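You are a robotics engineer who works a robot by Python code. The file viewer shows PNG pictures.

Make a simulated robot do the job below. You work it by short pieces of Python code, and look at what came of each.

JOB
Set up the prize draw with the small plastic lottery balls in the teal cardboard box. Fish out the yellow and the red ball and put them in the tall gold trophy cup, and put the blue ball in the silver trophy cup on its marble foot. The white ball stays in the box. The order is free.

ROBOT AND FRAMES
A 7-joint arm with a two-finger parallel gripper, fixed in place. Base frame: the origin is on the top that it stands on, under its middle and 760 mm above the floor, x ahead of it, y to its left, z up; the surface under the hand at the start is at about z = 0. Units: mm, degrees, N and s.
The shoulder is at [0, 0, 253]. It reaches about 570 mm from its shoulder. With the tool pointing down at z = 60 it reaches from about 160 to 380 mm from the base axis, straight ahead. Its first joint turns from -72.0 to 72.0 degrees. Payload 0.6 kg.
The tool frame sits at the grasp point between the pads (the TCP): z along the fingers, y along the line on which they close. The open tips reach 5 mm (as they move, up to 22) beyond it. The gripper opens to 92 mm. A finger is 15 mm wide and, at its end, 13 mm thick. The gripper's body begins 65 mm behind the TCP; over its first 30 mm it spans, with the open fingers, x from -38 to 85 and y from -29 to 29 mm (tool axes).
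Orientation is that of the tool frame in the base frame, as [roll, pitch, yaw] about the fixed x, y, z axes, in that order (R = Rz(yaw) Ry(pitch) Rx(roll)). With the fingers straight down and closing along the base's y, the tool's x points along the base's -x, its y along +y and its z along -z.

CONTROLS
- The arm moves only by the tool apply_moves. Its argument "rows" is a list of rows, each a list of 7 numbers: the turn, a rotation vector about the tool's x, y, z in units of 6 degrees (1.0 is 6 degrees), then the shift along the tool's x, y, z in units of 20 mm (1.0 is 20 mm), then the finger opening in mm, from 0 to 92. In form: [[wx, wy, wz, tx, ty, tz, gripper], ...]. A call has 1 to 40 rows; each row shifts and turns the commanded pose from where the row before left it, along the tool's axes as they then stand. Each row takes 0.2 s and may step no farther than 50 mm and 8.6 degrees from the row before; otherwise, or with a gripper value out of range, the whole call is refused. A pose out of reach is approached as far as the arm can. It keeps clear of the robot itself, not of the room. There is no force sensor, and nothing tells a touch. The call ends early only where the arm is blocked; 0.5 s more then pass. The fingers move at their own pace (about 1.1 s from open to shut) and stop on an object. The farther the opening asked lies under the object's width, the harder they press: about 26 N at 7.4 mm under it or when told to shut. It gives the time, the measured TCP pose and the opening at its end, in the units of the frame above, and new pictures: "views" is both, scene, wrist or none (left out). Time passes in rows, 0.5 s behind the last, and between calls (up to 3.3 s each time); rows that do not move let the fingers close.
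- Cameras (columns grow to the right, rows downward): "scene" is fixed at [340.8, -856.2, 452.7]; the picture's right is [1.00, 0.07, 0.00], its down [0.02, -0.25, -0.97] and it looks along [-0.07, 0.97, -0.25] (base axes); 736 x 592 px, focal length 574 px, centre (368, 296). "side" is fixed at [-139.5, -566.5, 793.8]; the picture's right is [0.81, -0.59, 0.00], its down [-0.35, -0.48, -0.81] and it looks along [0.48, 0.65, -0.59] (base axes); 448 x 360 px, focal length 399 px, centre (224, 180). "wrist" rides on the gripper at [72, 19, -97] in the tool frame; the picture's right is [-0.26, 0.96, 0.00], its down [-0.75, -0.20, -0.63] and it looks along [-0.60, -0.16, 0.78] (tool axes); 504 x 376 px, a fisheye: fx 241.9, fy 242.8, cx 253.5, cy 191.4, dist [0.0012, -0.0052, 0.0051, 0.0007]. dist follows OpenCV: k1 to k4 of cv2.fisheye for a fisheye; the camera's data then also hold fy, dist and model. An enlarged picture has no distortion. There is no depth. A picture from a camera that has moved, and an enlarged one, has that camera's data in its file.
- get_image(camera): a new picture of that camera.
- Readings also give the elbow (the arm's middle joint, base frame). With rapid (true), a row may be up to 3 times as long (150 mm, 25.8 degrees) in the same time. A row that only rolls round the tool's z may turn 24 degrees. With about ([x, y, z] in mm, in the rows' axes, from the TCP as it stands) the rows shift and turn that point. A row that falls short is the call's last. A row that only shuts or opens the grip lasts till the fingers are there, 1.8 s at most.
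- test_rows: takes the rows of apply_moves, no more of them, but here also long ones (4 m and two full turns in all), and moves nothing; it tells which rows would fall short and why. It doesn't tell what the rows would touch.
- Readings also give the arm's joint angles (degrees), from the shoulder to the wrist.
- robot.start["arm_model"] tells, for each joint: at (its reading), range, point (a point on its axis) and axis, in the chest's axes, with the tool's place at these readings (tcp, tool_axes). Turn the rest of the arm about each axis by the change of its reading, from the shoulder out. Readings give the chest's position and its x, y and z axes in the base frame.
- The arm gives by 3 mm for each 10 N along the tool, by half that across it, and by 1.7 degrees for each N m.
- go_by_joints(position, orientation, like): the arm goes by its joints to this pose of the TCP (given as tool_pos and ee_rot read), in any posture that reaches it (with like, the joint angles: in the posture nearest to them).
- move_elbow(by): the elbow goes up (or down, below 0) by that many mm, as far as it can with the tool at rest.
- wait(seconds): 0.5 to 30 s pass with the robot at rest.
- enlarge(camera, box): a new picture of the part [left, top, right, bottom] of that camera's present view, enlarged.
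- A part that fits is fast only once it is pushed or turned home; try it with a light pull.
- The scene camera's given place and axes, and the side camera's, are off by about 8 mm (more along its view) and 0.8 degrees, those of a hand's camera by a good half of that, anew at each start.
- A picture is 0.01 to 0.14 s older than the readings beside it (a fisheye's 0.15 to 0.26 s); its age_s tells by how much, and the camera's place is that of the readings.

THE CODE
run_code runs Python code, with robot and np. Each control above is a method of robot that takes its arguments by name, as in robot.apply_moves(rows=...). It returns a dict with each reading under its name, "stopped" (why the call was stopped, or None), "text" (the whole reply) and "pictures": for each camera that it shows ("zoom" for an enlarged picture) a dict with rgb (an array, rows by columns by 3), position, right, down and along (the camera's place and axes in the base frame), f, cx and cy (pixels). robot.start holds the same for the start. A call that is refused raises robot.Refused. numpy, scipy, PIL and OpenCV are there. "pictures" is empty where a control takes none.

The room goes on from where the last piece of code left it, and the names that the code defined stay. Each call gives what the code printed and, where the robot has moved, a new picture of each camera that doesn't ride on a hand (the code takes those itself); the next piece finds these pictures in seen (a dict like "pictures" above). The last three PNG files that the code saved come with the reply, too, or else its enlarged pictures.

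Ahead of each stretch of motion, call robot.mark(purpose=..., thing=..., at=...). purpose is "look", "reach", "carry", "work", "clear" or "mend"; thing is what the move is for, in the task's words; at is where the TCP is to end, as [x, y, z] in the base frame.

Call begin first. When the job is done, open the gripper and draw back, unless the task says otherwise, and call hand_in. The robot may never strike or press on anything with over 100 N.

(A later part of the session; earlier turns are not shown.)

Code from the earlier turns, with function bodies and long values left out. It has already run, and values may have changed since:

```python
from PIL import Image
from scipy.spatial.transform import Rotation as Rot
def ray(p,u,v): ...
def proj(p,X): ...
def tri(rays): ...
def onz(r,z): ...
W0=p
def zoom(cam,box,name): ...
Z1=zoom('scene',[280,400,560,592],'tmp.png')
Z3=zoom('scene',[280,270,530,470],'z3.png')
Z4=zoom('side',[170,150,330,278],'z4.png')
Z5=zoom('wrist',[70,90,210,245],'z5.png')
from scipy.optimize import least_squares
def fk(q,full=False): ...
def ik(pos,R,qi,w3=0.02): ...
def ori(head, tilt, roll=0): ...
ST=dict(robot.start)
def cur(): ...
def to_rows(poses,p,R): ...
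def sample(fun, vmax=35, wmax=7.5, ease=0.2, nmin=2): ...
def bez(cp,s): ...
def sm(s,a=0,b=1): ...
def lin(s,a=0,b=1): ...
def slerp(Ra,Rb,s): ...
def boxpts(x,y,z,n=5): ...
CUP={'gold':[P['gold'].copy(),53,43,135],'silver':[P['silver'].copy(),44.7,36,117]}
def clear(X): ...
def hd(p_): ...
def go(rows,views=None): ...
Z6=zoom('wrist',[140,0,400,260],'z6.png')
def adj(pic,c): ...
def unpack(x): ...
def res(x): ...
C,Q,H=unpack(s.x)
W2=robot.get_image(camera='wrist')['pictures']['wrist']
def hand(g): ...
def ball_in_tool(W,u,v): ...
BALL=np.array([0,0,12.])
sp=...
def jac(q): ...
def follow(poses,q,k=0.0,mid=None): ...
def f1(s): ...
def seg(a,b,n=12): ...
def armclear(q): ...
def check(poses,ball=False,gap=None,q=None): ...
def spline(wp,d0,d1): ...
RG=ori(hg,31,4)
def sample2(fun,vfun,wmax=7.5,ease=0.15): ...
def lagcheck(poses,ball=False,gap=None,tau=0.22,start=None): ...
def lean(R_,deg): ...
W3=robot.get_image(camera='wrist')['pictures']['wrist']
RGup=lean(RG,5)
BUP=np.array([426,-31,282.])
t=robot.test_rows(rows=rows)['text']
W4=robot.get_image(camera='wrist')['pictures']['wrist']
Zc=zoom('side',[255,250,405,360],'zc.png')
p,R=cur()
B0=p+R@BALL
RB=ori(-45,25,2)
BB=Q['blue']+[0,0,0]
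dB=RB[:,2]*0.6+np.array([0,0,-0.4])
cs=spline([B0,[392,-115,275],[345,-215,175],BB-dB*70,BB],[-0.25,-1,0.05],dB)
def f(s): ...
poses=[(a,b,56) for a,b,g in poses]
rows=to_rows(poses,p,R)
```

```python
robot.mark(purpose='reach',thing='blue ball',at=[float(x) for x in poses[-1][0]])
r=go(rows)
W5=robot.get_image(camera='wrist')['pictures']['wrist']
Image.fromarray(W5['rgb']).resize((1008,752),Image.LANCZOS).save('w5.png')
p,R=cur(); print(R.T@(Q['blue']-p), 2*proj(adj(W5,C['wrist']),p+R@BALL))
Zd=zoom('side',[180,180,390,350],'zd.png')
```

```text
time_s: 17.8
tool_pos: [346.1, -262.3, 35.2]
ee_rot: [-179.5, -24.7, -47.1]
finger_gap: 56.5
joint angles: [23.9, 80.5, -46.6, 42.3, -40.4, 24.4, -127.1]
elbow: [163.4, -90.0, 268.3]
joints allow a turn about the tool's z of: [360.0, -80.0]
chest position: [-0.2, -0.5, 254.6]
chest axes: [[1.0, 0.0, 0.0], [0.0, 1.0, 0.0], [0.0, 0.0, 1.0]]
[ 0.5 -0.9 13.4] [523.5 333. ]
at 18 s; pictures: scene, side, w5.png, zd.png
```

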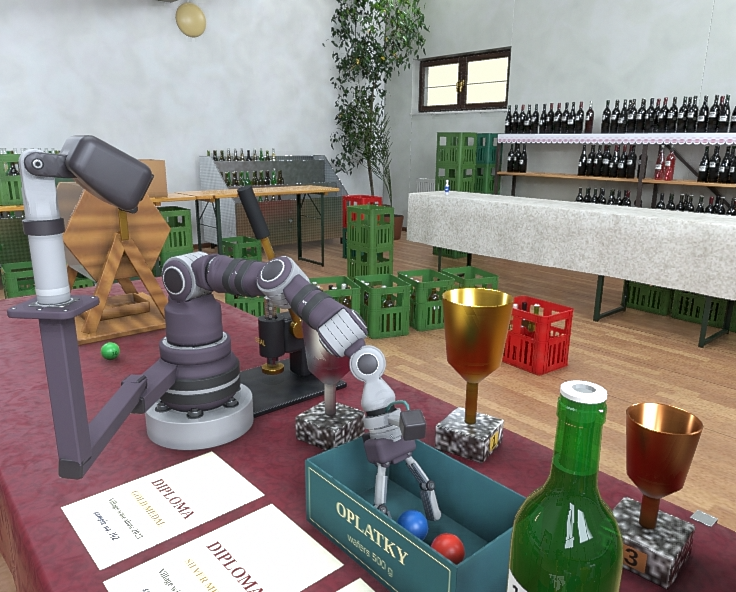

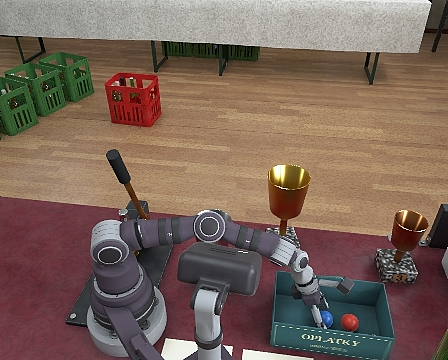

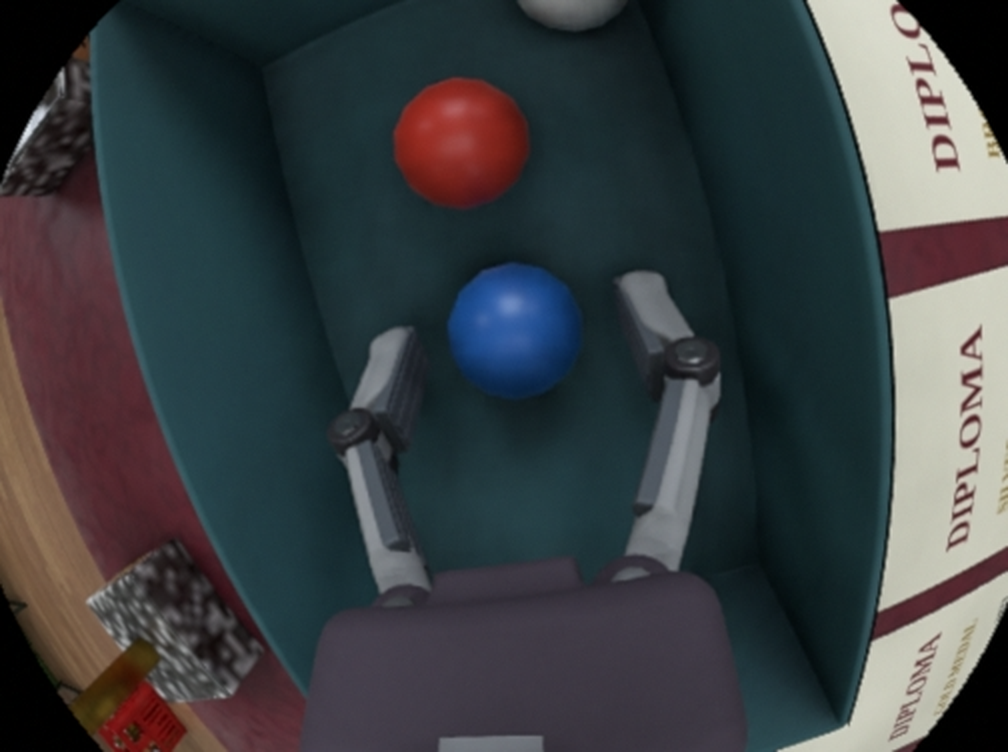

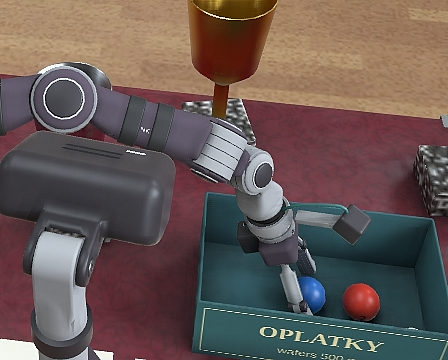

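```python
r=go([[0,0,0,0,0,0,33]])
W6=robot.get_image(camera='wrist')['pictures']['wrist']
Image.fromarray(W6['rgb']).resize((1008,752),Image.LANCZOS).save('w6.png')
# rim fit of the silver cup (outer edge)
rim=[(W0,'wrist',339/2,195/2),(W0,'wrist',535/2,200/2),(W0,'wrist',440/2,103/2),(W0,'wrist',440/2,289/2),
     (Z3,'scene',60,137),(Z3,'scene',232,130),(Z3,'scene',146,108),(Z3,'scene',146,159),
     (Z4,'side',63,204),(Z4,'side',175,204),(Z4,'side',119,167),(Z4,'side',119,241)]
def rr(x):
    a=np.linspace(0,2*np.pi,720); X=np.c_[x[0]+x[3]*np.cos(a),x[1]+x[3]*np.sin(a),np.full(720,x[2])]; o=[]
    for z,c_,u,v in rim:
        r_=onz(ray(adj(z,C[c_]),u,v),x[2]); d=np.hypot(*(r_[:2]-x[:2]))-x[3]
        o.append(d*(0.4 if (c_=='scene' and u==146) else 1))
    return o
s_=least_squares(rr,[219,-21,203,44.7]); print(s_.x,s_.fun)
cs_=Q['silver']; p,R=cur(); B0=p+R@BALL
for hdg,tl in ((-30,6),(-20,8),(-40,5)):
    RS=ori(-8,tl,-8-hdg); BS=np.r_[cs_[:2],186]; BSup=np.r_[cs_[:2],240]
    cs=spline([B0,B0+[-18,16,95],[280,-165,222],[238,-68,262],BSup],[-0.12,0.12,1],[-0.1,0.25,-1])
    def f(s):
        Rn=slerp(R,RS,sm(s,0.1,0.9)); return cs(s)-Rn@BALL,Rn,33
    poses=sample2(f,lambda s:38-14*sm(s,0.7,0.9)); print(hdg,tl); check(poses+[(BS-RS@BALL,RS,43)],True,38)
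```

```text
time_s: 19.1
tool_pos: [346.2, -262.3, 35.2]
ee_rot: [-179.5, -24.8, -47.1]
finger_gap: 37.6
joint angles: [23.9, 80.5, -46.6, 42.3, -40.4, 24.4, -127.1]
elbow: [163.4, -90.0, 268.3]
joints allow a turn about the tool's z of: [360.0, -80.0]
chest position: [-0.2, -0.5, 254.6]
chest axes: [[1.0, 0.0, 0.0], [0.0, 1.0, 0.0], [0.0, 0.0, 1.0]]
[219.5 -22.7 204.6  43.9] [-0.3 -0.3  0.4 -0.9 -0.3  1.1  1.2  0.4  0.   0.5 -0.8  0. ]
-30 6
0 [ 345.  -261.2   44.9] 33 [  23.   78.  -48.   45.  -42.   24. -127.] 0.0 {'box': 30, 'floor': 12} arm {'silver': 44}
1 [ 341.4 -258.5   70.1] 33 [  21.   73.  -50.   50.  -45.   25. -128.] 0.0 {'box': 29, 'floor': 37} arm {'silver': 58}
2 [ 335.  -253.4  104.7] 33 [  19.   65.  -53.   55.  -49.   28. -129.] 0.0 {'box': 32} arm {}
3 [ 326.  -243.8  137.7] 33 [  18.   59.  -54.   57.  -54.   33. -129.] 0.0 {'box': 46} arm {}
4 [ 314.5 -227.9  167.4] 33 [  17.   52.  -54.   58.  -60.   39. -129.] 0.0 {} arm {}
5 [ 301.6 -207.4  193.5] 33 [  16.   46.  -53.   59.  -65.   46. -128.] 0.0 {} arm {}
6 [ 288.3 -183.9  216.7] 33 [  16.   39.  -50.   59.  -71.   54. -125.] 0.0 {} arm {}
7 [ 275.3 -158.4  237.9] 33 [  18.   33.  -40.   59.  -76.   64. -120.] 0.0 {} arm {}
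8 [ 262.8 -130.9  256.7] 33 [  23.   27.  -25.   60.  -76.   75. -115.] 0.0 {} arm {}
9 [ 250.6 -101.8  269.2] 33 [  23.   21.  -16.   66.  -75.   81. -111.] 0.0 {'silver': 48} arm {}
10 [240.3 -76.5 273.7] 33 [  14.   17.  -23.   71.  -80.   81. -105.] 0.0 {'silver': 40} arm {'handle': 55}
11 [231.5 -54.8 273.2] 33 [ -10.   15.  -48.   76.  -84.   76. -101.] 1.8 {'silver': 37} arm {'handle': 41}
12 [223.3 -34.8 267.7] 33 [ -41.   17.  -82.   84.  -84.   70. -104.] 1.0 {'silver': 38} arm {'handle': 23}
13 [218.8 -23.6 257.5] 33 [ -55.   22.  -99.   91.  -84.   65. -109.] 0.7 {'silver': 30} arm {'handle': 6}
14 [217.9 -21.4 251.9] 33 [ -57.   24. -103.   94.  -84.   62. -111.] 0.1 {'silver': 25} arm {'handle': 0}
15 [217.9 -21.4 197.9] 43 [ -58.   40. -109.  111.  -78.   47. -129.] 0.0 {'silver': 6} arm {'handle': -39}
-20 8
0 [ 345.  -261.2   44.9] 33 [  23.   78.  -48.   45.  -42.   24. -127.] 0.0 {'box': 30, 'floor': 12} arm {'silver': 44}
1 [ 341.4 -258.5   70.2] 33 [  21.   73.  -50.   50.  -45.   25. -128.] 0.0 {'box': 29, 'floor': 37} arm {'silver': 58}
2 [ 334.9 -253.4  104.7] 33 [  18.   65.  -53.   55.  -49.   27. -129.] 0.0 {'box': 32} arm {}
3 [ 325.9 -243.8  137.7] 33 [  17.   59.  -55.   57.  -55.   32. -130.] 0.0 {'box': 46} arm {}
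4 [ 314.3 -227.9  167.4] 33 [  16.   52.  -56.   60.  -60.   37. -132.] 0.0 {} arm {}
5 [ 301.3 -207.4  193.5] 33 [  14.   46.  -56.   61.  -66.   43. -133.] 0.0 {} arm {}
6 [ 288.  -183.9  216.7] 33 [  13.   39.  -55.   62.  -72.   50. -132.] 0.0 {} arm {}
7 [ 274.9 -158.4  237.9] 33 [  13.   33.  -50.   62.  -78.   58. -128.] 0.0 {} arm {}
8 [ 262.4 -130.9  256.6] 33 [  16.   27.  -39.   61.  -82.   68. -122.] 0.0 {'silver': 58} arm {}
9 [ 250.2 -101.8  269.2] 33 [  13.   22.  -33.   66.  -84.   74. -117.] 0.3 {'silver': 45} arm {'handle': 58}
10 [239.9 -76.5 273.6] 33 [  -2.   17.  -46.   73.  -84.   73. -116.] 0.7 {'silver': 40} arm {'handle': 46}
11 [231.1 -54.8 273.2] 33 [ -27.   16.  -71.   80.  -84.   70. -117.] 0.4 {'silver': 37} arm {'handle': 31}
12 [222.9 -34.8 267.7] 33 [ -51.   19.  -95.   87.  -84.   66. -119.] 1.4 {'silver': 38} arm {'handle': 14}
13 [218.4 -23.6 257.4] 33 [ -60.   25. -107.   94.  -84.   61. -122.] 0.8 {'silver': 30} arm {'handle': 0}
14 [217.5 -21.4 251.9] 33 [ -62.   27. -110.   97.  -84.   59. -124.] 0.2 {'silver': 25} arm {'handle': -7}
15 [217.5 -21.4 197.9] 43 [ -60.   42. -113.  114.  -78.   45. -142.] 0.0 {'silver': 6} arm {'handle': -45}
-40 5
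0 [ 345.  -261.2   44.9] 33 [  23.   78.  -48.   45.  -42.   24. -127.] 0.0 {'box': 30, 'floor': 12} arm {'silver': 44}
1 [ 341.4 -258.5   70.1] 33 [  21.   73.  -50.   50.  -45.   25. -128.] 0.0 {'box': 29, 'floor': 37} arm {'silver': 58}
2 [ 335.  -253.4  104.7] 33 [  19.   65.  -53.   55.  -49.   28. -128.] 0.0 {'box': 32} arm {}
3 [ 326.1 -243.8  137.7] 33 [  18.   59.  -54.   56.  -54.   33. -128.] 0.0 {'box': 46} arm {}
4 [ 314.6 -227.9  167.4] 33 [  17.   52.  -53.   57.  -59.   40. -127.] 0.0 {} arm {}
5 [ 301.7 -207.4  193.5] 33 [  17.   46.  -51.   58.  -64.   48. -124.] 0.0 {} arm {}
6 [ 288.5 -183.9  216.7] 33 [  17.   39.  -46.   58.  -69.   57. -120.] 0.0 {} arm {}
7 [ 275.5 -158.4  237.9] 33 [  20.   33.  -35.   58.  -72.   68. -114.] 0.0 {} arm {}
8 [ 263.  -130.9  256.7] 33 [  25.   27.  -19.   61.  -71.   79. -109.] 0.0 {} arm {}
9 [ 250.8 -101.8  269.2] 33 [  26.   21.  -11.   66.  -69.   84. -106.] 0.0 {'silver': 49} arm {}
10 [240.5 -76.5 273.7] 33 [  18.   16.  -15.   72.  -72.   84. -100.] 0.0 {'silver': 40} arm {'handle': 57}
11 [231.7 -54.8 273.2] 33 [ -1.  14. -35.  75. -81.  80. -92.] 0.0 {'silver': 37} arm {'handle': 46}
12 [223.5 -34.8 267.7] 33 [-34.  16. -73.  82. -84.  73. -92.] 1.1 {'silver': 39} arm {'handle': 27}
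13 [219.  -23.6 257.5] 33 [-52.  21. -94.  89. -84.  67. -97.] 0.5 {'silver': 30} arm {'handle': 10}
14 [218.1 -21.4 252. ] 33 [-55.  23. -98.  92. -84.  64. -99.] 0.0 {'silver': 25} arm {'handle': 3}
15 [218.1 -21.4 198. ] 43 [ -57.   40. -108.  110.  -78.   48. -118.] 0.0 {'silver': 6} arm {'handle': -36}
at 19 s; pictures: scene, side, w6.png
```

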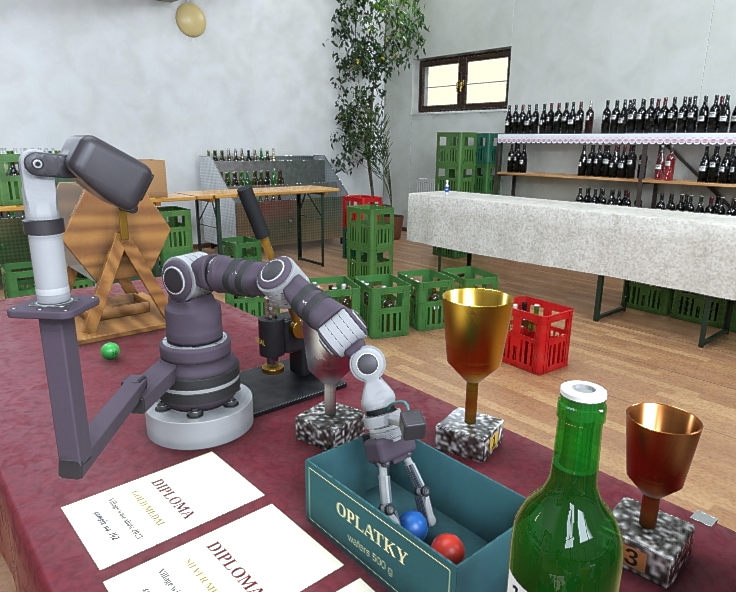

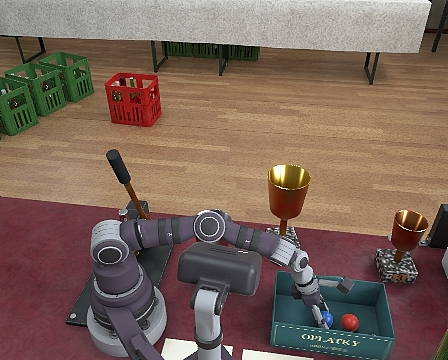

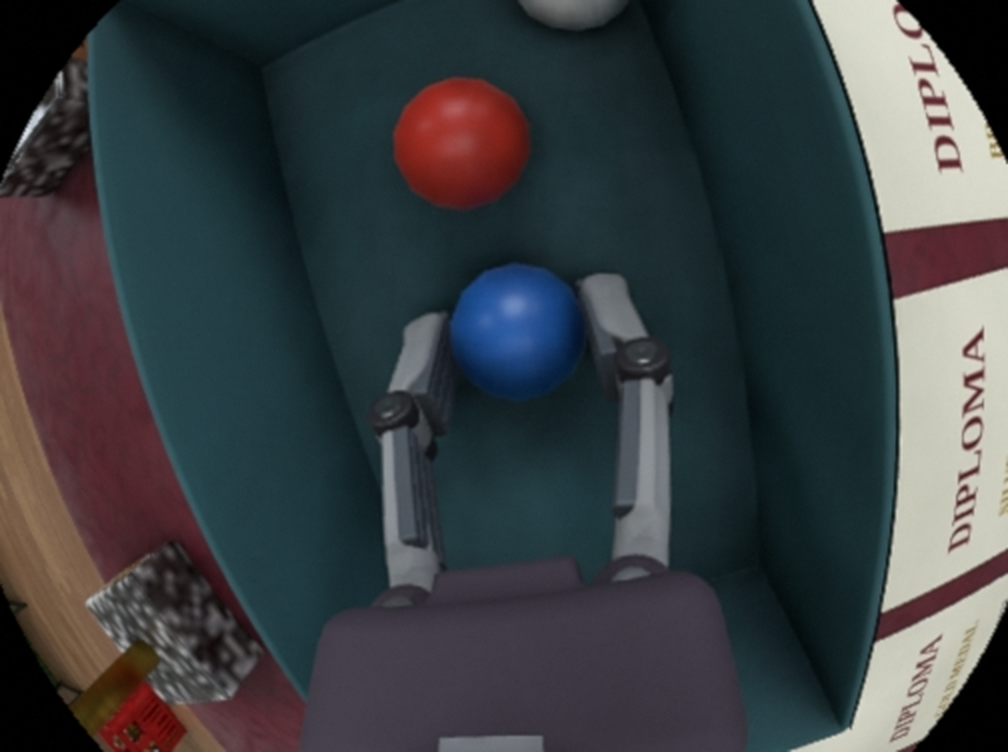

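```python
CUP['silver'][0]=np.array([219.3,-22.3,204.3]); CUP['silver'][1]=44.2; cs_=CUP['silver'][0]
BALL=np.array([0.3,0,13.])
p,R=cur(); B0=p+R@BALL
RS=ori(-6,8,19); BS=np.r_[cs_[:2],186]; BSup=np.r_[cs_[:2],245]
qS,e=ik(BSup-RS@BALL,RS,np.array([6,10,0,90,0,80,-160.])); print(qS,e)
for BL,tl in (([320,-238,150],23),([305,-212,200],21),([298,-200,230],20)):
    BL=np.array(BL,float); RL=ori(-42,tl,2)
    def f(s):
        Rn=slerp(R,RL,sm(s,0.2,1)); return bez([B0,B0+[-10,10,0.55*(BL[2]-B0[2])],BL],s)-Rn@BALL,Rn,33
    poses=sample2(f,lambda s:40,ease=0.25); print(BL); qL=check(poses,True,38)
    for s in np.linspace(0,1,11):
        q=qL+(qS-qL)*s; a,B=fk(q); c=clear(np.vstack([hand(38),sp+BALL])@B.T+a); ac,el=armclear(q)
        print('   J',a,round(np.degrees(np.arccos(-B[2,2]))),{k:int(v) for k,v in c.items() if v<80},{k:v for k,v in ac.items() if v<70})
def f(s): return BSup+(BS-BSup)*s-RS@BALL,RS,33
check(sample(f,vmax=20,ease=.3),True,43,q=qS)
```

```text
[   5.7   -6.4   -0.   104.4    0.1   73.9 -160.9] 1.23686592666352e-13
[ 320. -238.  150.]
0 [ 343.9 -260.    50.4] 33 [  22.   77.  -49.   47.  -42.   24. -127.] 0.0 {'box': 30, 'floor': 16} arm {'silver': 46}
1 [ 337.7 -254.1   83.4] 33 [  18.   69.  -52.   55.  -47.   25. -129.] 0.0 {'box': 32, 'floor': 49} arm {}
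2 [ 330.  -247.1  116.2] 33 [  17.   62.  -55.   59.  -51.   28. -130.] 0.0 {'box': 35} arm {}
3 [ 320.8 -238.7  147.8] 33 [  15.   56.  -57.   62.  -55.   31. -132.] 0.0 {'box': 53} arm {}
4 [ 316.  -234.4  161.8] 33 [  14.   53.  -58.   63.  -57.   33. -132.] 0.0 {} arm {}
   J [ 316.  -234.4  161.8] 23 {'box': 65} {}
   J [ 317.7 -223.2  175.4] 23 {'box': 76} {}
   J [ 317.5 -207.7  187.4] 23 {} {'handle': 69}
   J [ 315.4 -188.5  198.2] 22 {} {'handle': 64}
   J [ 311.  -166.2  208.3] 21 {} {'handle': 59}
   J [ 303.8 -141.5  218. ] 19 {} {'handle': 54}
   J [ 293.4 -115.6  227.4] 17 {'silver': 59} {'handle': 51}
   J [279.5 -89.6 236.4] 15 {'silver': 33} {'handle': 50}
   J [262.  -64.6 244.7] 13 {'silver': 14} {'handle': 51}
   J [241.1 -41.8 251.9] 10 {'silver': 17} {'handle': 54}
   J [217.2 -22.  257.8] 8 {'silver': 29} {'handle': 59}
[ 305. -212.  200.]
0 [ 344.9 -260.9   47. ] 33 [  23.   78.  -48.   45.  -42.   25. -127.] 0.0 {'box': 30, 'floor': 13} arm {'silver': 44}
1 [ 340.5 -256.2   77.3] 33 [  19.   71.  -51.   52.  -46.   25. -128.] 0.0 {'box': 31, 'floor': 43} arm {}
2 [ 334.  -248.6  111.3] 33 [  17.   64.  -54.   57.  -50.   28. -129.] 0.0 {'box': 35} arm {}
3 [ 325.6 -238.7  144.3] 33 [  16.   57.  -55.   59.  -54.   33. -129.] 0.0 {'box': 51} arm {}
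4 [ 315.6 -226.5  175.9] 33 [  15.   50.  -56.   60.  -59.   39. -129.] 0.0 {} arm {}
5 [ 305.5 -213.9  202.3] 33 [  13.   44.  -57.   62.  -62.   44. -128.] 0.0 {} arm {}
6 [ 301.3 -208.7  212. ] 33 [  11.   42.  -58.   63.  -63.   45. -128.] 0.0 {} arm {}
   J [ 301.3 -208.7  212. ] 21 {} {'handle': 68}
   J [ 303.6 -197.6  219.6] 21 {} {'handle': 65}
   J [ 304.  -183.3  226. ] 21 {} {'handle': 61}
   J [ 302.5 -166.1  231.5] 20 {} {'handle': 57}
   J [ 298.7 -146.5  236.5] 19 {} {'handle': 54}
   J [ 292.3 -125.1  241.1] 18 {'silver': 69} {'handle': 51}
   J [ 283.2 -102.7  245.4] 16 {'silver': 49} {'handle': 50}
   J [270.9 -80.3 249.4] 15 {'silver': 28} {'handle': 50}
   J [255.7 -58.7 252.9] 13 {'silver': 17} {'handle': 52}
   J [237.7 -39.1 255.8] 10 {'silver': 22} {'handle': 55}
   J [217.2 -22.  257.8] 8 {'silver': 29} {'handle': 59}
[ 298. -200.  230.]
0 [ 345.2 -261.2   46.1] 33 [  23.   78.  -48.   45.  -42.   25. -127.] 0.0 {'box': 30, 'floor': 12} arm {'silver': 43}
1 [ 341.7 -257.3   74.7] 33 [  20.   72.  -51.   51.  -45.   25. -128.] 0.0 {'box': 31, 'floor': 41} arm {}
2 [ 335.7 -250.2  110. ] 33 [  18.   64.  -53.   56.  -49.   28. -128.] 0.0 {'box': 35} arm {}
3 [ 328.2 -240.8  144.3] 33 [  17.   58.  -54.   57.  -54.   34. -128.] 0.0 {'box': 51} arm {}
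4 [ 318.9 -229.   177.5] 33 [  17.   51.  -53.   57.  -59.   41. -127.] 0.0 {} arm {}
5 [ 308.1 -214.9  209.3] 33 [  17.   44.  -51.   56.  -63.   48. -124.] 0.0 {} arm {}
6 [ 298.4 -202.   233.4] 33 [  16.   39.  -50.   56.  -66.   54. -122.] 0.0 {} arm {}
7 [ 294.5 -196.8  242.1] 33 [  16.   37.  -50.   56.  -67.   56. -121.] 0.0 {} arm {}
   J [ 294.5 -196.8  242.1] 20 {} {}
   J [ 298.2 -184.9  248.8] 20 {} {'handle': 66}
   J [ 299.8 -170.4  254. ] 21 {} {'handle': 62}
   J [ 298.9 -153.7  257.8] 20 {} {'handle': 58}
   J [ 295.6 -135.   260.3] 19 {} {'handle': 55}
   J [ 289.6 -115.   261.8] 18 {'silver': 69} {'handle': 53}
   J [280.7 -94.3 262.5] 17 {'silver': 50} {'handle': 51}
   J [268.9 -73.8 262.4] 15 {'silver': 35} {'handle': 51}
   J [254.2 -54.4 261.5] 13 {'silver': 25} {'handle': 53}
   J [236.8 -36.8 260. ] 10 {'silver': 26} {'handle': 55}
   J [217.2 -22.  257.8] 8 {'silver': 29} {'handle': 59}
0 [217.2 -22.  251.6] 33 [   6.   -6.    0.  106.   -0.   72. -161.] 0.0 {'silver': 23} arm {'handle': 59}
1 [217.2 -22.  236.4] 33 [   7.   -6.    1.  110.   -0.   67. -161.] 0.0 {'silver': 10} arm {'handle': 58}
2 [217.2 -22.  220.2] 33 [   7.   -5.    1.  114.   -0.   63. -161.] 0.0 {'silver': 5} arm {'handle': 56}
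3 [217.2 -22.  205. ] 33 [   7.   -4.    1.  118.   -0.   58. -161.] 0.0 {'silver': 4} arm {'handle': 54}
4 [217.2 -22.  198.8] 33 [   7.   -3.    1.  119.   -0.   56. -161.] 0.0 {'silver': 3} arm {'handle': 53}
at 19 s; pictures: none, as the robot has not moved
```

```python
BSup=np.r_[cs_[:2],250]; tS=BSup-RS@BALL
qS,e=ik(tS,RS,qS)
BL=np.array([298,-200,230.]); RL=ori(-42,20,2)
def f(s):
    Rn=slerp(R,RL,sm(s,0.2,1)); return bez([B0,B0+[-10,10,0.55*(BL[2]-B0[2])],BL],s)-Rn@BALL,Rn,33
poses=sample2(f,lambda s:40,ease=0.25)
rows=to_rows(poses,p,R); t=robot.test_rows(rows=rows)['text']; print(t); assert 'every row' in t
robot.mark(purpose='carry',thing='blue ball',at=[float(x) for x in BS-RS@BALL])
r=go(rows)
assert r['stopped'] is None and 36<r['finger_gap']<39
r=robot.go_by_joints(position=[float(x) for x in tS],orientation=[float(x) for x in Rot.from_matrix(RS).as_euler('xyz',degrees=True)],like=[float(x) for x in qS]); ST.update(r); print(r['text'])
W7=robot.get_image(camera='wrist')['pictures']['wrist']
Image.fromarray(W7['rgb']).resize((1008,752),Image.LANCZOS).save('w7.png')
Ze=zoom('scene',[255,220,405,380],'ze.png'); Zf=zoom('side',[165,150,265,250],'zf.png')
```

```text
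every row is in reach
time_s: 21.3
tool_pos: [293.2, -198.0, 241.4]
ee_rot: [-179.1, -20.1, -44.2]
finger_gap: 37.6
joint angles: [14.4, 36.4, -51.1, 58.7, -65.8, 54.7, -122.8]
elbow: [118.1, -51.2, 399.5]
joints allow a turn about the tool's z of: [360.0, -60.0]
chest position: [-0.2, -0.5, 254.6]
chest axes: [[1.0, 0.0, 0.0], [0.0, 1.0, 0.0], [0.0, 0.0, 1.0]]
time_s: 23.8
tool_pos: [216.1, -22.0, 262.6]
ee_rot: [-177.3, -7.6, -25.3]
finger_gap: 37.6
joint angles: [8.6, -6.6, 2.2, 103.2, -1.5, 75.2, -159.8]
elbow: [-1.9, 1.1, 443.2]
chest position: [-0.2, -0.5, 254.6]
chest axes: [[1.0, 0.0, 0.0], [0.0, 1.0, 0.0], [0.0, 0.0, 1.0]]
at 24 s; pictures: scene, side, w7.png, ze.png, zf.png
```

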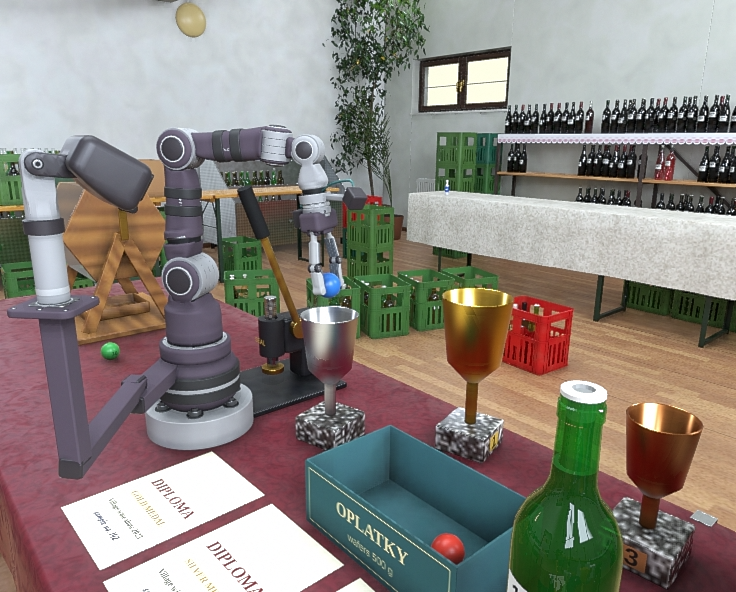

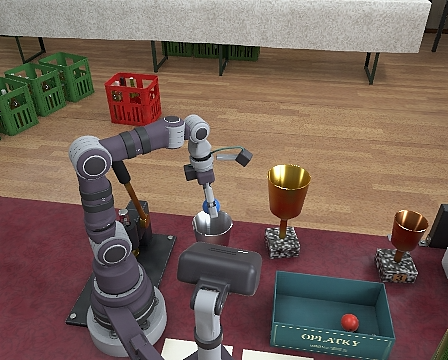

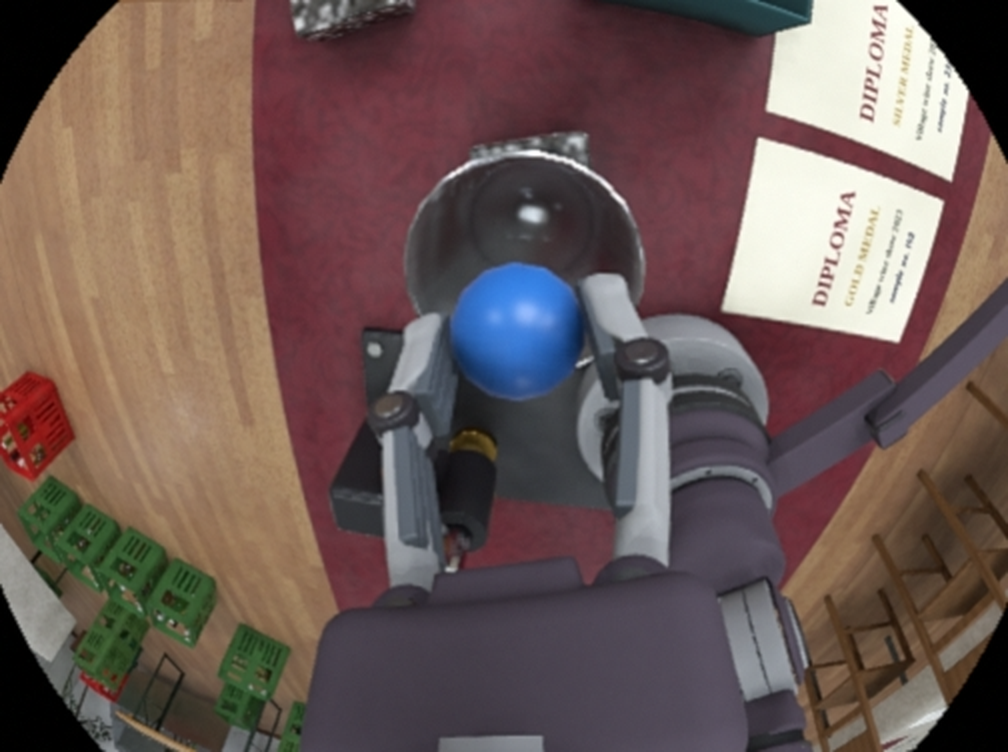

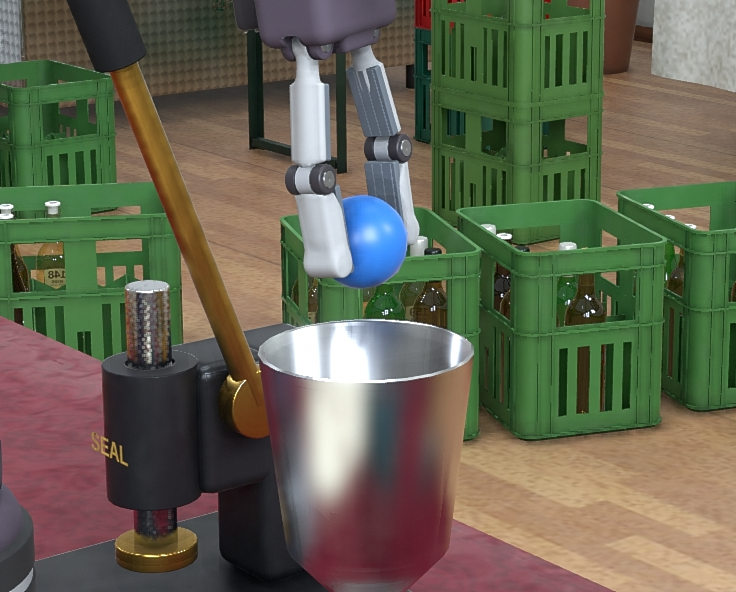

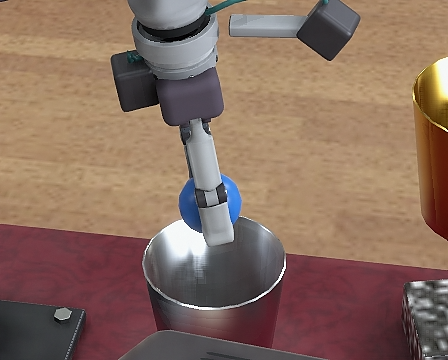

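```python
p,R=cur()
bb=tri([ray(adj(Ze,C['scene']),360.5,241.5),ray(adj(Zf,C['side']),210,203),ray(adj(W7,C['wrist']),518/2,331.5/2)]); print('ball',bb,p+R@BALL)
rim=[(W7,'wrist',404/2,265/2),(W7,'wrist',646/2,265/2),(W7,'wrist',525/2,150/2),(W7,'wrist',440/2,182/2),(W7,'wrist',612/2,184/2),
     (Ze,'scene',258,355),(Ze,'scene',474,348),(Ze,'scene',366,320),(Ze,'scene',366,383),
     (Zf,'side',143,261),(Zf,'side',286,261),(Zf,'side',214,309)]
s_=least_squares(rr,[219,-21,203,44.7]); print(s_.x,s_.fun)
rim=rim[5:]; s2=least_squares(rr,[219,-21,203,44.7]); print(s2.x,tri([ray(adj(Ze,C['scene']),360.5,241.5),ray(adj(Zf,C['side']),210,203)]))
```

```text
ball (array([218.3, -21. , 249.1]), [0.9, 0.5, 1.0]) [218.2 -22.3 249.8]
[220.3 -21.6 204.3  44.7] [ 0.4 -0.6  0.3  0.4  0.5  0.  -0.9  0.6  0.4 -0.7 -0.8  0.4]
[219.8 -22.2 204.4  44.5] (array([217.7, -22. , 249.8]), [0.3, 0.3])
at 24 s; pictures: none, as the robot has not moved
```

```python
CUP['silver'][0]=np.array([220,-22,204.3]); CUP['silver'][1]=44.5
tgt=p+np.array([2.5,-0.5,-62])
def f(s): return p+(tgt-p)*np.array([sm(s,0,.5),sm(s,0,.5),s]),R,33
poses=sample(f,vmax=20,ease=.3); check(poses,True,43)
rows=to_rows(poses,p,R); t=robot.test_rows(rows=rows)['text']; print(t); assert 'every row' in t
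robot.mark(purpose='carry',thing='blue ball',at=[float(x) for x in tgt])
r=go(rows)
W8=robot.get_image(camera='wrist')['pictures']['wrist']
Image.fromarray(W8['rgb']).resize((1008,752),Image.LANCZOS).save('w8.png')
Zg=zoom('scene',[270,260,390,360],'zg.png')
```

```text
0 [216.4 -22.1 256. ] 33 [   9.   -7.    3.  105.   -2.   73. -160.] 0.0 {'silver': 27} arm {'handle': 59}
1 [218.1 -22.4 240.1] 33 [  10.   -6.    3.  109.   -1.   69. -160.] 0.0 {'silver': 13} arm {'handle': 58}
2 [218.6 -22.5 223.1] 33 [  10.   -5.    3.  113.   -1.   63. -160.] 0.0 {'silver': 5} arm {'handle': 56}
3 [218.6 -22.5 207.1] 33 [  10.   -4.    4.  117.   -1.   59. -161.] 0.0 {'silver': 4} arm {'handle': 54}
4 [218.6 -22.5 200.6] 33 [  10.   -3.    3.  118.   -0.   57. -161.] 0.0 {'silver': 3} arm {'handle': 53}
every row is in reach
time_s: 25.3
tool_pos: [217.3, -23.3, 201.6]
ee_rot: [-177.1, -7.7, -25.3]
finger_gap: 37.6
joint angles: [8.8, -3.2, 2.6, 118.3, -0.5, 56.7, -160.7]
elbow: [15.4, -0.1, 444.9]
joints allow a turn about the tool's z of: [330.0, -10.0]
chest position: [-0.2, -0.5, 254.6]
chest axes: [[1.0, 0.0, 0.0], [0.0, 1.0, 0.0], [0.0, 0.0, 1.0]]
at 25 s; pictures: scene, side, w8.png, zg.png
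```

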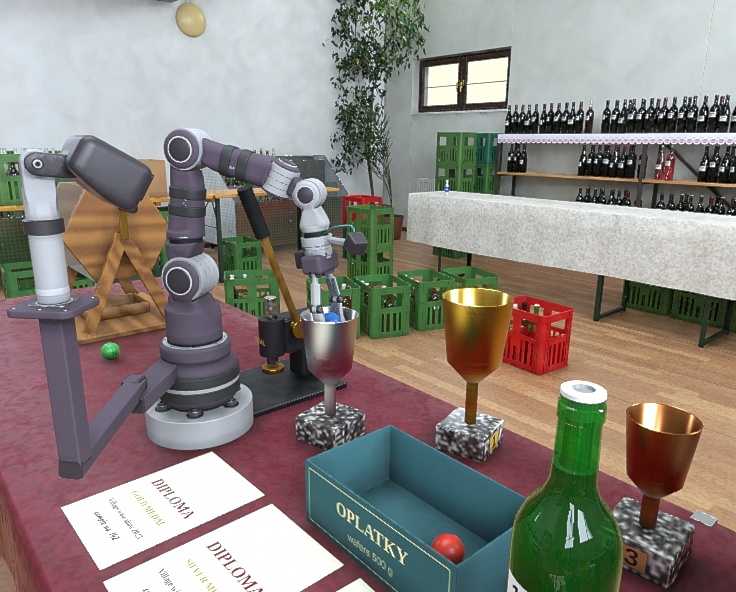

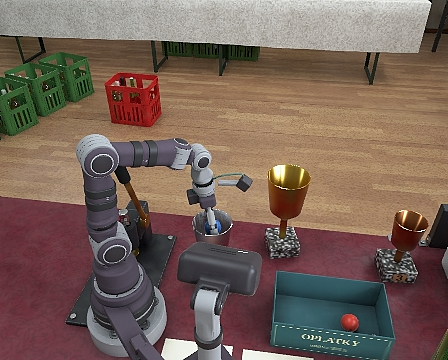

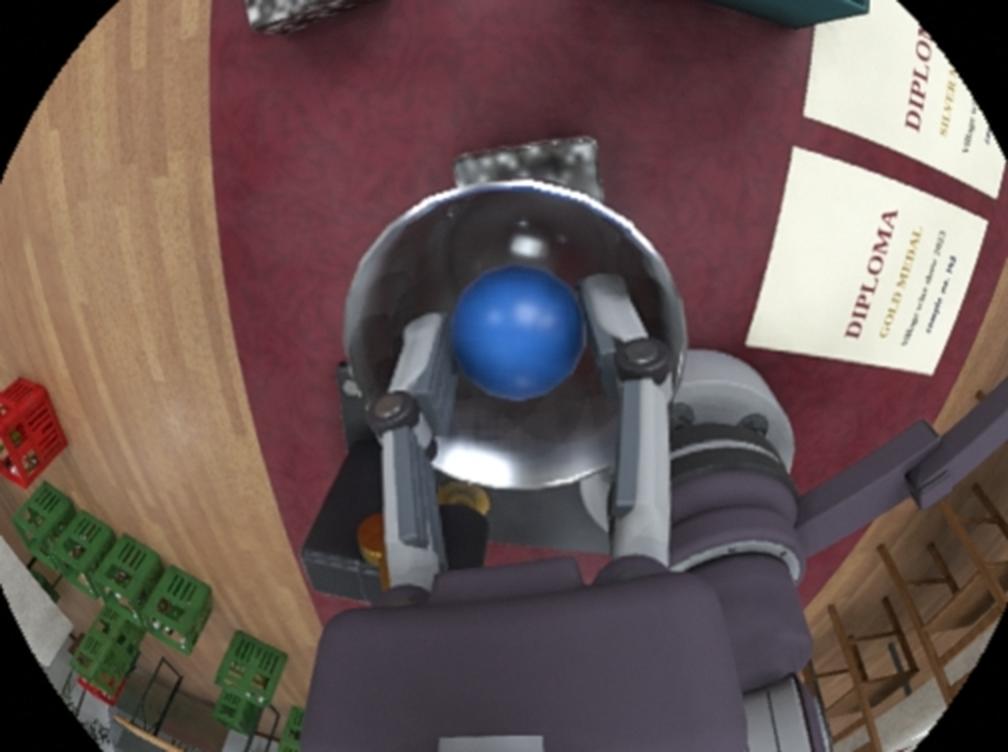

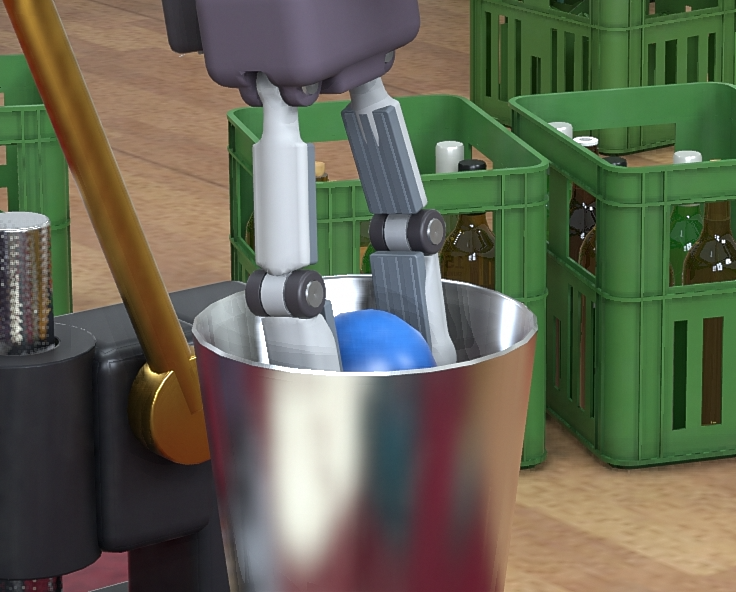

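```python
p,R=cur()
tgt=p+np.array([1,0,58])
def f(s): return p+(tgt-p)*s,R,42.5
poses=sample(f,vmax=24,ease=.3); check(poses)
rows=[[0,0,0,0,0,0,42.5],[0,0,0,0,0,0,42.5]]+to_rows(poses,p,R); t=robot.test_rows(rows=rows)['text']; print(t); assert 'every row' in t
robot.mark(purpose='clear',thing='blue ball',at=[float(x) for x in tgt])
r=go(rows)
W9=robot.get_image(camera='wrist')['pictures']['wrist']
Image.fromarray(W9['rgb']).resize((1008,752),Image.LANCZOS).save('w9.png')
Zh=zoom('side',[255,250,405,360],'zh.png')
```

```text
0 [217.5 -23.3 210.9] 42 [   9.   -4.    2.  117.   -1.   59. -161.] 0.0 {'silver': 4} arm {'handle': 55}
1 [217.8 -23.3 230.6] 42 [   9.   -6.    2.  112.   -1.   65. -160.] 0.0 {'silver': 6} arm {'handle': 58}
2 [218.1 -23.3 250.4] 42 [   9.   -6.    2.  107.   -2.   71. -160.] 0.0 {'silver': 22} arm {'handle': 58}
3 [218.3 -23.3 259.6] 42 [  10.   -6.    2.  104.   -2.   74. -160.] 0.0 {'silver': 31} arm {'handle': 58}
every row is in reach
time_s: 27.2
tool_pos: [217.3, -21.1, 259.9]
ee_rot: [-177.1, -7.5, -25.3]
finger_gap: 42.3
joint angles: [8.7, -6.1, 2.4, 103.5, -1.4, 74.4, -159.8]
elbow: [2.9, 0.5, 444.7]
joints allow a turn about the tool's z of: [350.0, -10.0]
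chest position: [-0.2, -0.5, 254.6]
chest axes: [[1.0, 0.0, 0.0], [0.0, 1.0, 0.0], [0.0, 0.0, 1.0]]
at 27 s; pictures: scene, side, w9.png, zh.png
```

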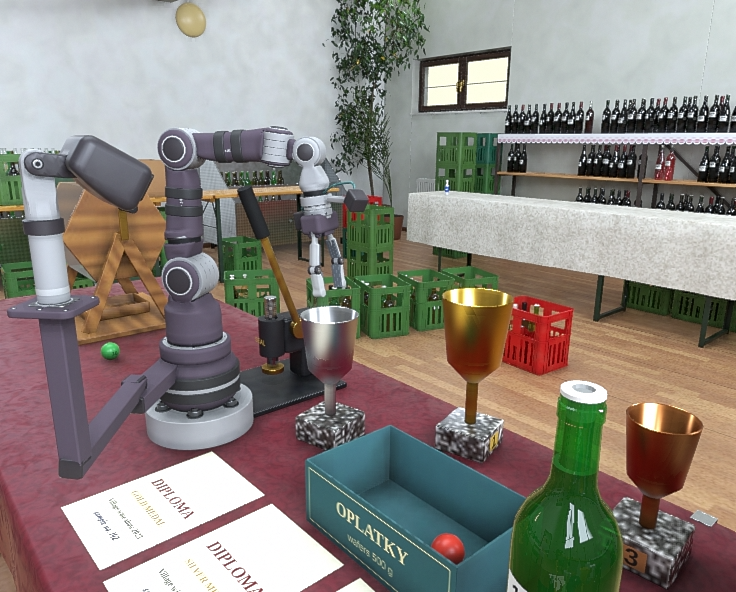

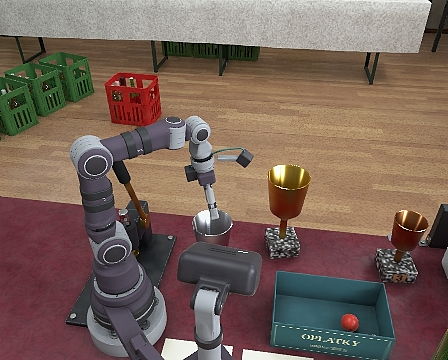

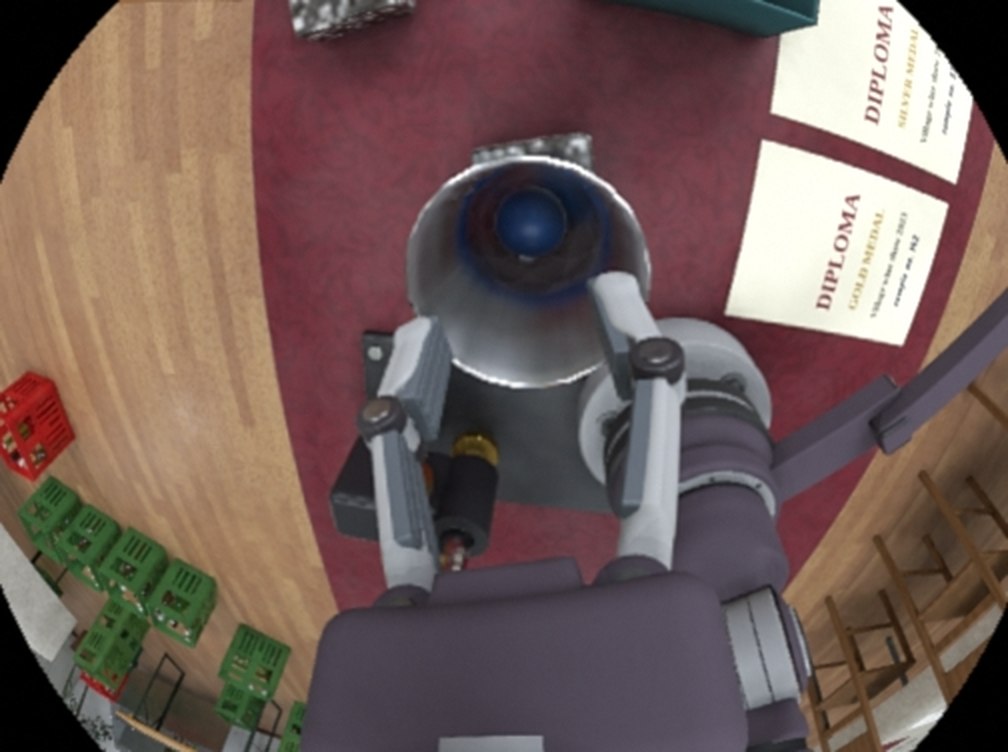

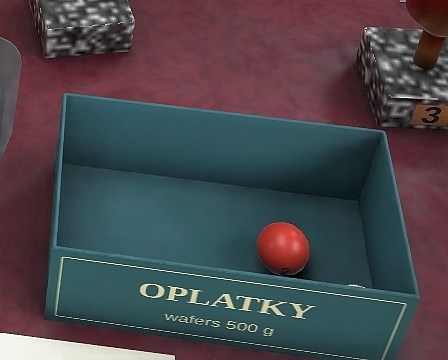

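```python
print('red',tri([ray(adj(W6,C['wrist']),461.5/2,143/2),ray(adj(Zh,C['side']),283.5,248),ray(adj(Z6,C['wrist']),153.5,66),ray(adj(Z1,C['scene']),441.5,480)]))
WH=tri([ray(adj(Z5,C['wrist']),231.5,344),ray(adj(W4,C['wrist']),920/2,268/2)]); print(WH, onz(ray(adj(Z5,C['wrist']),231.5,344),23))
WHp=onz(ray(adj(Z5,C['wrist']),231.5,344),23)
p,R=cur(); B0=p+R@BALL
RR=ori(-44.5,43,4); BR=Q['red']+[0,0,-0.5]; dR=RR[:,2]*0.55+np.array([0,0,-0.45])
cs=spline([B0,[258,-110,238],[322,-225,150],BR-dR*65,BR],[0.25,-1,0.1],dR)
def f(s):
    Rn=slerp(R,RR,sm(s,0.0,0.85)); return cs(s)-Rn@np.array([0,0,11.]),Rn,55
poses=sample2(f,lambda s:40-18*sm(s,0.6,0.9)); qR=check(poses); lagcheck(poses)
print('white',min(np.linalg.norm(hand(55)@b.T+a-WHp,axis=1).min()-19 for a,b,g in poses))
rows=to_rows(poses,p,R); print(robot.test_rows(rows=rows)['text'])
print(np.linalg.norm(np.array(rows)[:,:3],axis=1)*6,np.linalg.norm(np.array(rows)[:,3:6],axis=1)*20)
```

```text
red (array([ 390.3, -304.6,   23.4]), [0.9, 1.0, 0.2, 0.5])
(array([ 387.5, -365.9,   26.8]), [1.1, 1.1]) [ 389.6 -368.3   23. ]
0 [220.7 -31.5 258.8] 55 [  10.   -5.    1.  103.   -3.   74. -161.] 0.0 {'silver': 31} arm {'handle': 57}
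1 [230.4 -57.5 259.1] 55 [  14.   -2.   -2.   99.   -4.   73. -166.] 0.0 {'silver': 34} arm {'handle': 55}
2 [246.7 -91.9 254.1] 55 [  17.    4.   -5.   95.   -4.   69. -171.] 0.0 {'silver': 30} arm {'handle': 54}
3 [ 263.3 -124.3  241.6] 55 [  18.    8.   -9.   94.   -4.   61. -172.] 0.0 {'silver': 49} arm {'handle': 54}
4 [ 278.2 -153.9  221.8] 55 [  19.   13.  -12.   97.   -3.   49. -172.] 0.0 {} arm {'handle': 56}
5 [ 292.4 -180.9  198.1] 55 [  19.   18.  -14.   99.   -3.   36. -171.] 0.0 {} arm {'handle': 58}
6 [ 307.4 -206.2  173.2] 55 [  20.   26.  -15.   99.   -3.   23. -169.] 0.0 {} arm {}
7 [ 324.5 -231.1  149.3] 55 [  22.   35.  -16.   95.   -3.   14. -165.] 0.0 {'box': 52} arm {}
8 [ 341.8 -253.3  127.8] 55 [  23.   45.  -17.   87.   -3.    9. -162.] 0.0 {'box': 36} arm {}
9 [ 355.9 -269.9  108. ] 55 [  24.   54.  -17.   78.   -4.    8. -159.] 0.0 {'box': 27} arm {}
10 [ 366.2 -281.2   89. ] 55 [  25.   62.  -18.   69.   -5.    8. -157.] 0.0 {'box': 25} arm {}
11 [ 373.3 -288.5   69.9] 55 [  26.   69.  -19.   61.   -6.    9. -155.] 0.0 {'box': 22, 'floor': 45} arm {'silver': 52}
12 [ 379.  -294.1   50.4] 55 [  28.   76.  -20.   51.   -6.   11. -153.] 0.0 {'box': 21, 'floor': 26} arm {'silver': 40}
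13 [ 383.1 -297.9   36.3] 55 [  29.   83.  -21.   43.   -7.   13. -151.] 0.0 {'box': 22, 'floor': 12} arm {'silver': 30, 'box': 56}
14 [ 384.7 -299.5   31. ] 55 [  29.   86.  -23.   38.   -8.   14. -149.] 0.0 {'box': 22, 'floor': 6} arm {'silver': 27, 'box': 52}
lagged min {'box': 22.1, 'floor': 7.1, 'gold': 106.0, 'silver': 28.0, 'bottle': 139.0}
white 16.562588200638274
every row is in reach
[0.1 1.2 3.6 5.5 6.6 6.9 6.5 5.6 3.9 2.1 0.6 0.  0.  0.  0. ] [11.  27.8 38.4 38.5 38.6 38.6 38.6 38.5 35.4 29.4 24.3 21.7 21.1 15.1
  5.7]
at 27 s; pictures: scene, side
```

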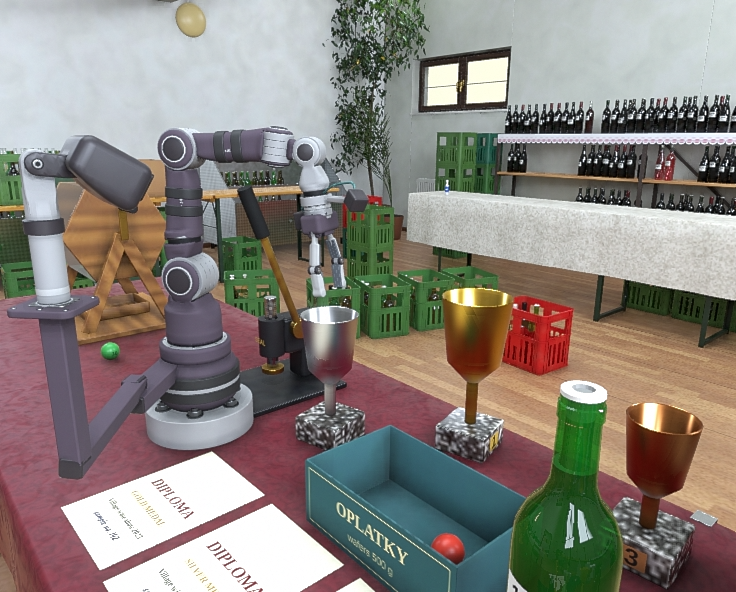

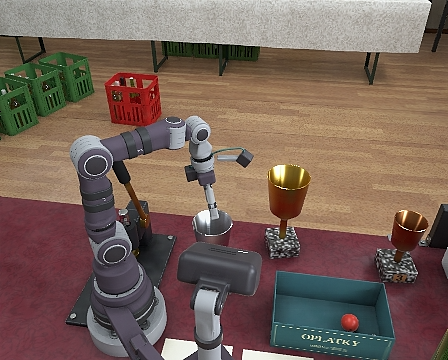

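```python
RR=ori(-43,43,6)
Rs0=ori(hd(B0),8,19); dR0=Rs0.T@R
def f(s):
    b=cs(s); a=sm(s,0.3,0.85)
    Rn=ori(hd(b)+(-43-hd(BR))*a,8+35*sm(s,0.0,0.85),19-13*a)@slerp(dR0,np.eye(3),sm(s,0,.3))
    return b-Rn@np.array([0,0,11.]),Rn,55
poses=sample2(f,lambda s:40-18*sm(s,0.6,0.9),wmax=8); qR=check(poses); lagcheck(poses)
print('white',min(np.linalg.norm(hand(55)@b.T+a-WHp,axis=1).min()-19 for a,b,g in poses))
rows=to_rows(poses,p,R); print(robot.test_rows(rows=rows)['text'])
print(np.linalg.norm(np.array(rows)[:,:3],axis=1)*6,np.linalg.norm(np.array(rows)[:,3:6],axis=1)*20)
print(fk(qR,True)[2][3])
```

```text
0 [220.2 -29.9 258.7] 55 [  10.   -5.    2.  103.   -2.   74. -160.] 0.0 {'silver': 30} arm {'handle': 57}
1 [229.1 -54.3 259.2] 55 [  13.   -2.   -1.  100.   -1.   73. -160.] 0.0 {'silver': 32} arm {'handle': 55}
2 [245.4 -89.1 254.8] 55 [  16.    3.   -4.   96.   -1.   69. -160.] 0.0 {'silver': 33} arm {'handle': 54}
3 [ 262.1 -122.   242.7] 55 [  19.    8.   -7.   95.   -3.   61. -160.] 0.0 {'silver': 56} arm {'handle': 54}
4 [ 277.1 -152.1  223.3] 55 [  21.   12.  -10.   97.   -4.   49. -159.] 0.0 {} arm {'handle': 57}
5 [ 291.4 -179.5  199.6] 55 [  22.   17.  -12.   99.   -5.   36. -160.] 0.0 {} arm {}
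6 [ 306.4 -205.1  174.5] 55 [  23.   25.  -14.  100.   -5.   23. -161.] 0.0 {} arm {}
7 [ 323.5 -230.2  150.3] 55 [  24.   34.  -15.   96.   -5.   13. -161.] 0.0 {'box': 55} arm {}
8 [ 341.  -252.7  128.5] 55 [  25.   44.  -16.   88.   -5.    8. -161.] 0.0 {'box': 38} arm {}
9 [ 355.4 -269.7  108.6] 55 [  25.   53.  -17.   79.   -6.    7. -159.] 0.0 {'box': 27} arm {}
10 [ 365.8 -281.2   89.5] 55 [  26.   61.  -18.   70.   -7.    7. -157.] 0.0 {'box': 25} arm {}
11 [ 373.  -288.6   70.2] 55 [  27.   69.  -19.   61.   -7.    9. -155.] 0.0 {'box': 21, 'floor': 45} arm {'silver': 55}
12 [ 378.8 -294.2   50.5] 55 [  28.   76.  -20.   52.   -8.   10. -153.] 0.0 {'box': 21, 'floor': 25} arm {'silver': 42}
13 [ 382.9 -298.1   36.3] 55 [  29.   82.  -21.   43.   -8.   12. -150.] 0.0 {'box': 21, 'floor': 11} arm {'silver': 33, 'box': 56}
14 [ 384.5 -299.6   31. ] 55 [  30.   85.  -23.   39.   -9.   14. -148.] 0.0 {'box': 21, 'floor': 5} arm {'silver': 30, 'box': 52}
lagged min {'box': 21.3, 'floor': 6.1, 'gold': 103.3, 'silver': 30.2, 'bottle': 139.0}
white 16.643609561319664
every row is in reach
[2.1 5.6 7.  6.5 6.5 6.  5.7 5.  3.7 2.  0.6 0.2 0.1 0.1 0. ] [ 9.3 26.  38.7 38.8 38.9 38.9 38.9 38.8 35.9 29.8 24.6 21.9 21.3 15.3
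  5.8]
[ 161.5 -102.5  247.8]
at 27 s; pictures: scene, side
```

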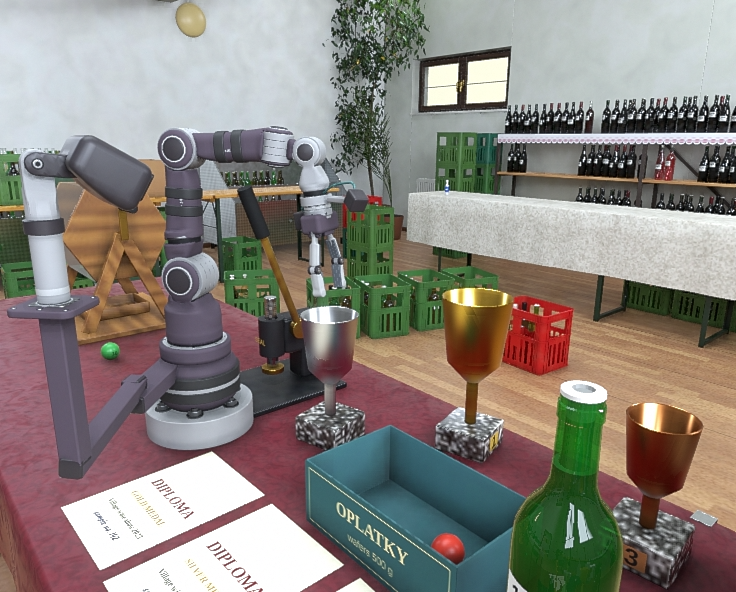

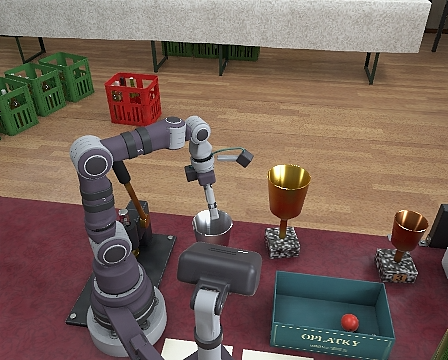

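```python
robot.mark(purpose='reach',thing='red ball',at=[float(x) for x in poses[-1][0]])
r=go(rows)
Wa=robot.get_image(camera='wrist')['pictures']['wrist']
Image.fromarray(Wa['rgb']).resize((1008,752),Image.LANCZOS).save('wa.png')
p,R=cur(); print(R.T@(Q['red']-p), 2*proj(adj(Wa,C['wrist']),p+R@BALL))
Zi=zoom('side',[250,230,400,350],'zi.png')
```

```text
time_s: 30.8
tool_pos: [387.9, -300.6, 30.8]
ee_rot: [-174.5, -42.7, -51.0]
finger_gap: 55.3
joint angles: [31.9, 87.1, -16.3, 33.7, -5.3, 16.8, -154.0]
elbow: [161.6, -105.1, 240.9]
joints allow a turn about the tool's z of: [360.0, -70.0]
chest position: [-0.2, -0.5, 254.6]
chest axes: [[1.0, 0.0, 0.0], [0.0, 1.0, 0.0], [0.0, 0.0, 1.0]]
[-1.6  1.8  8.3] [522.8 333.1]
at 31 s; pictures: scene, side, wa.png, zi.png
```

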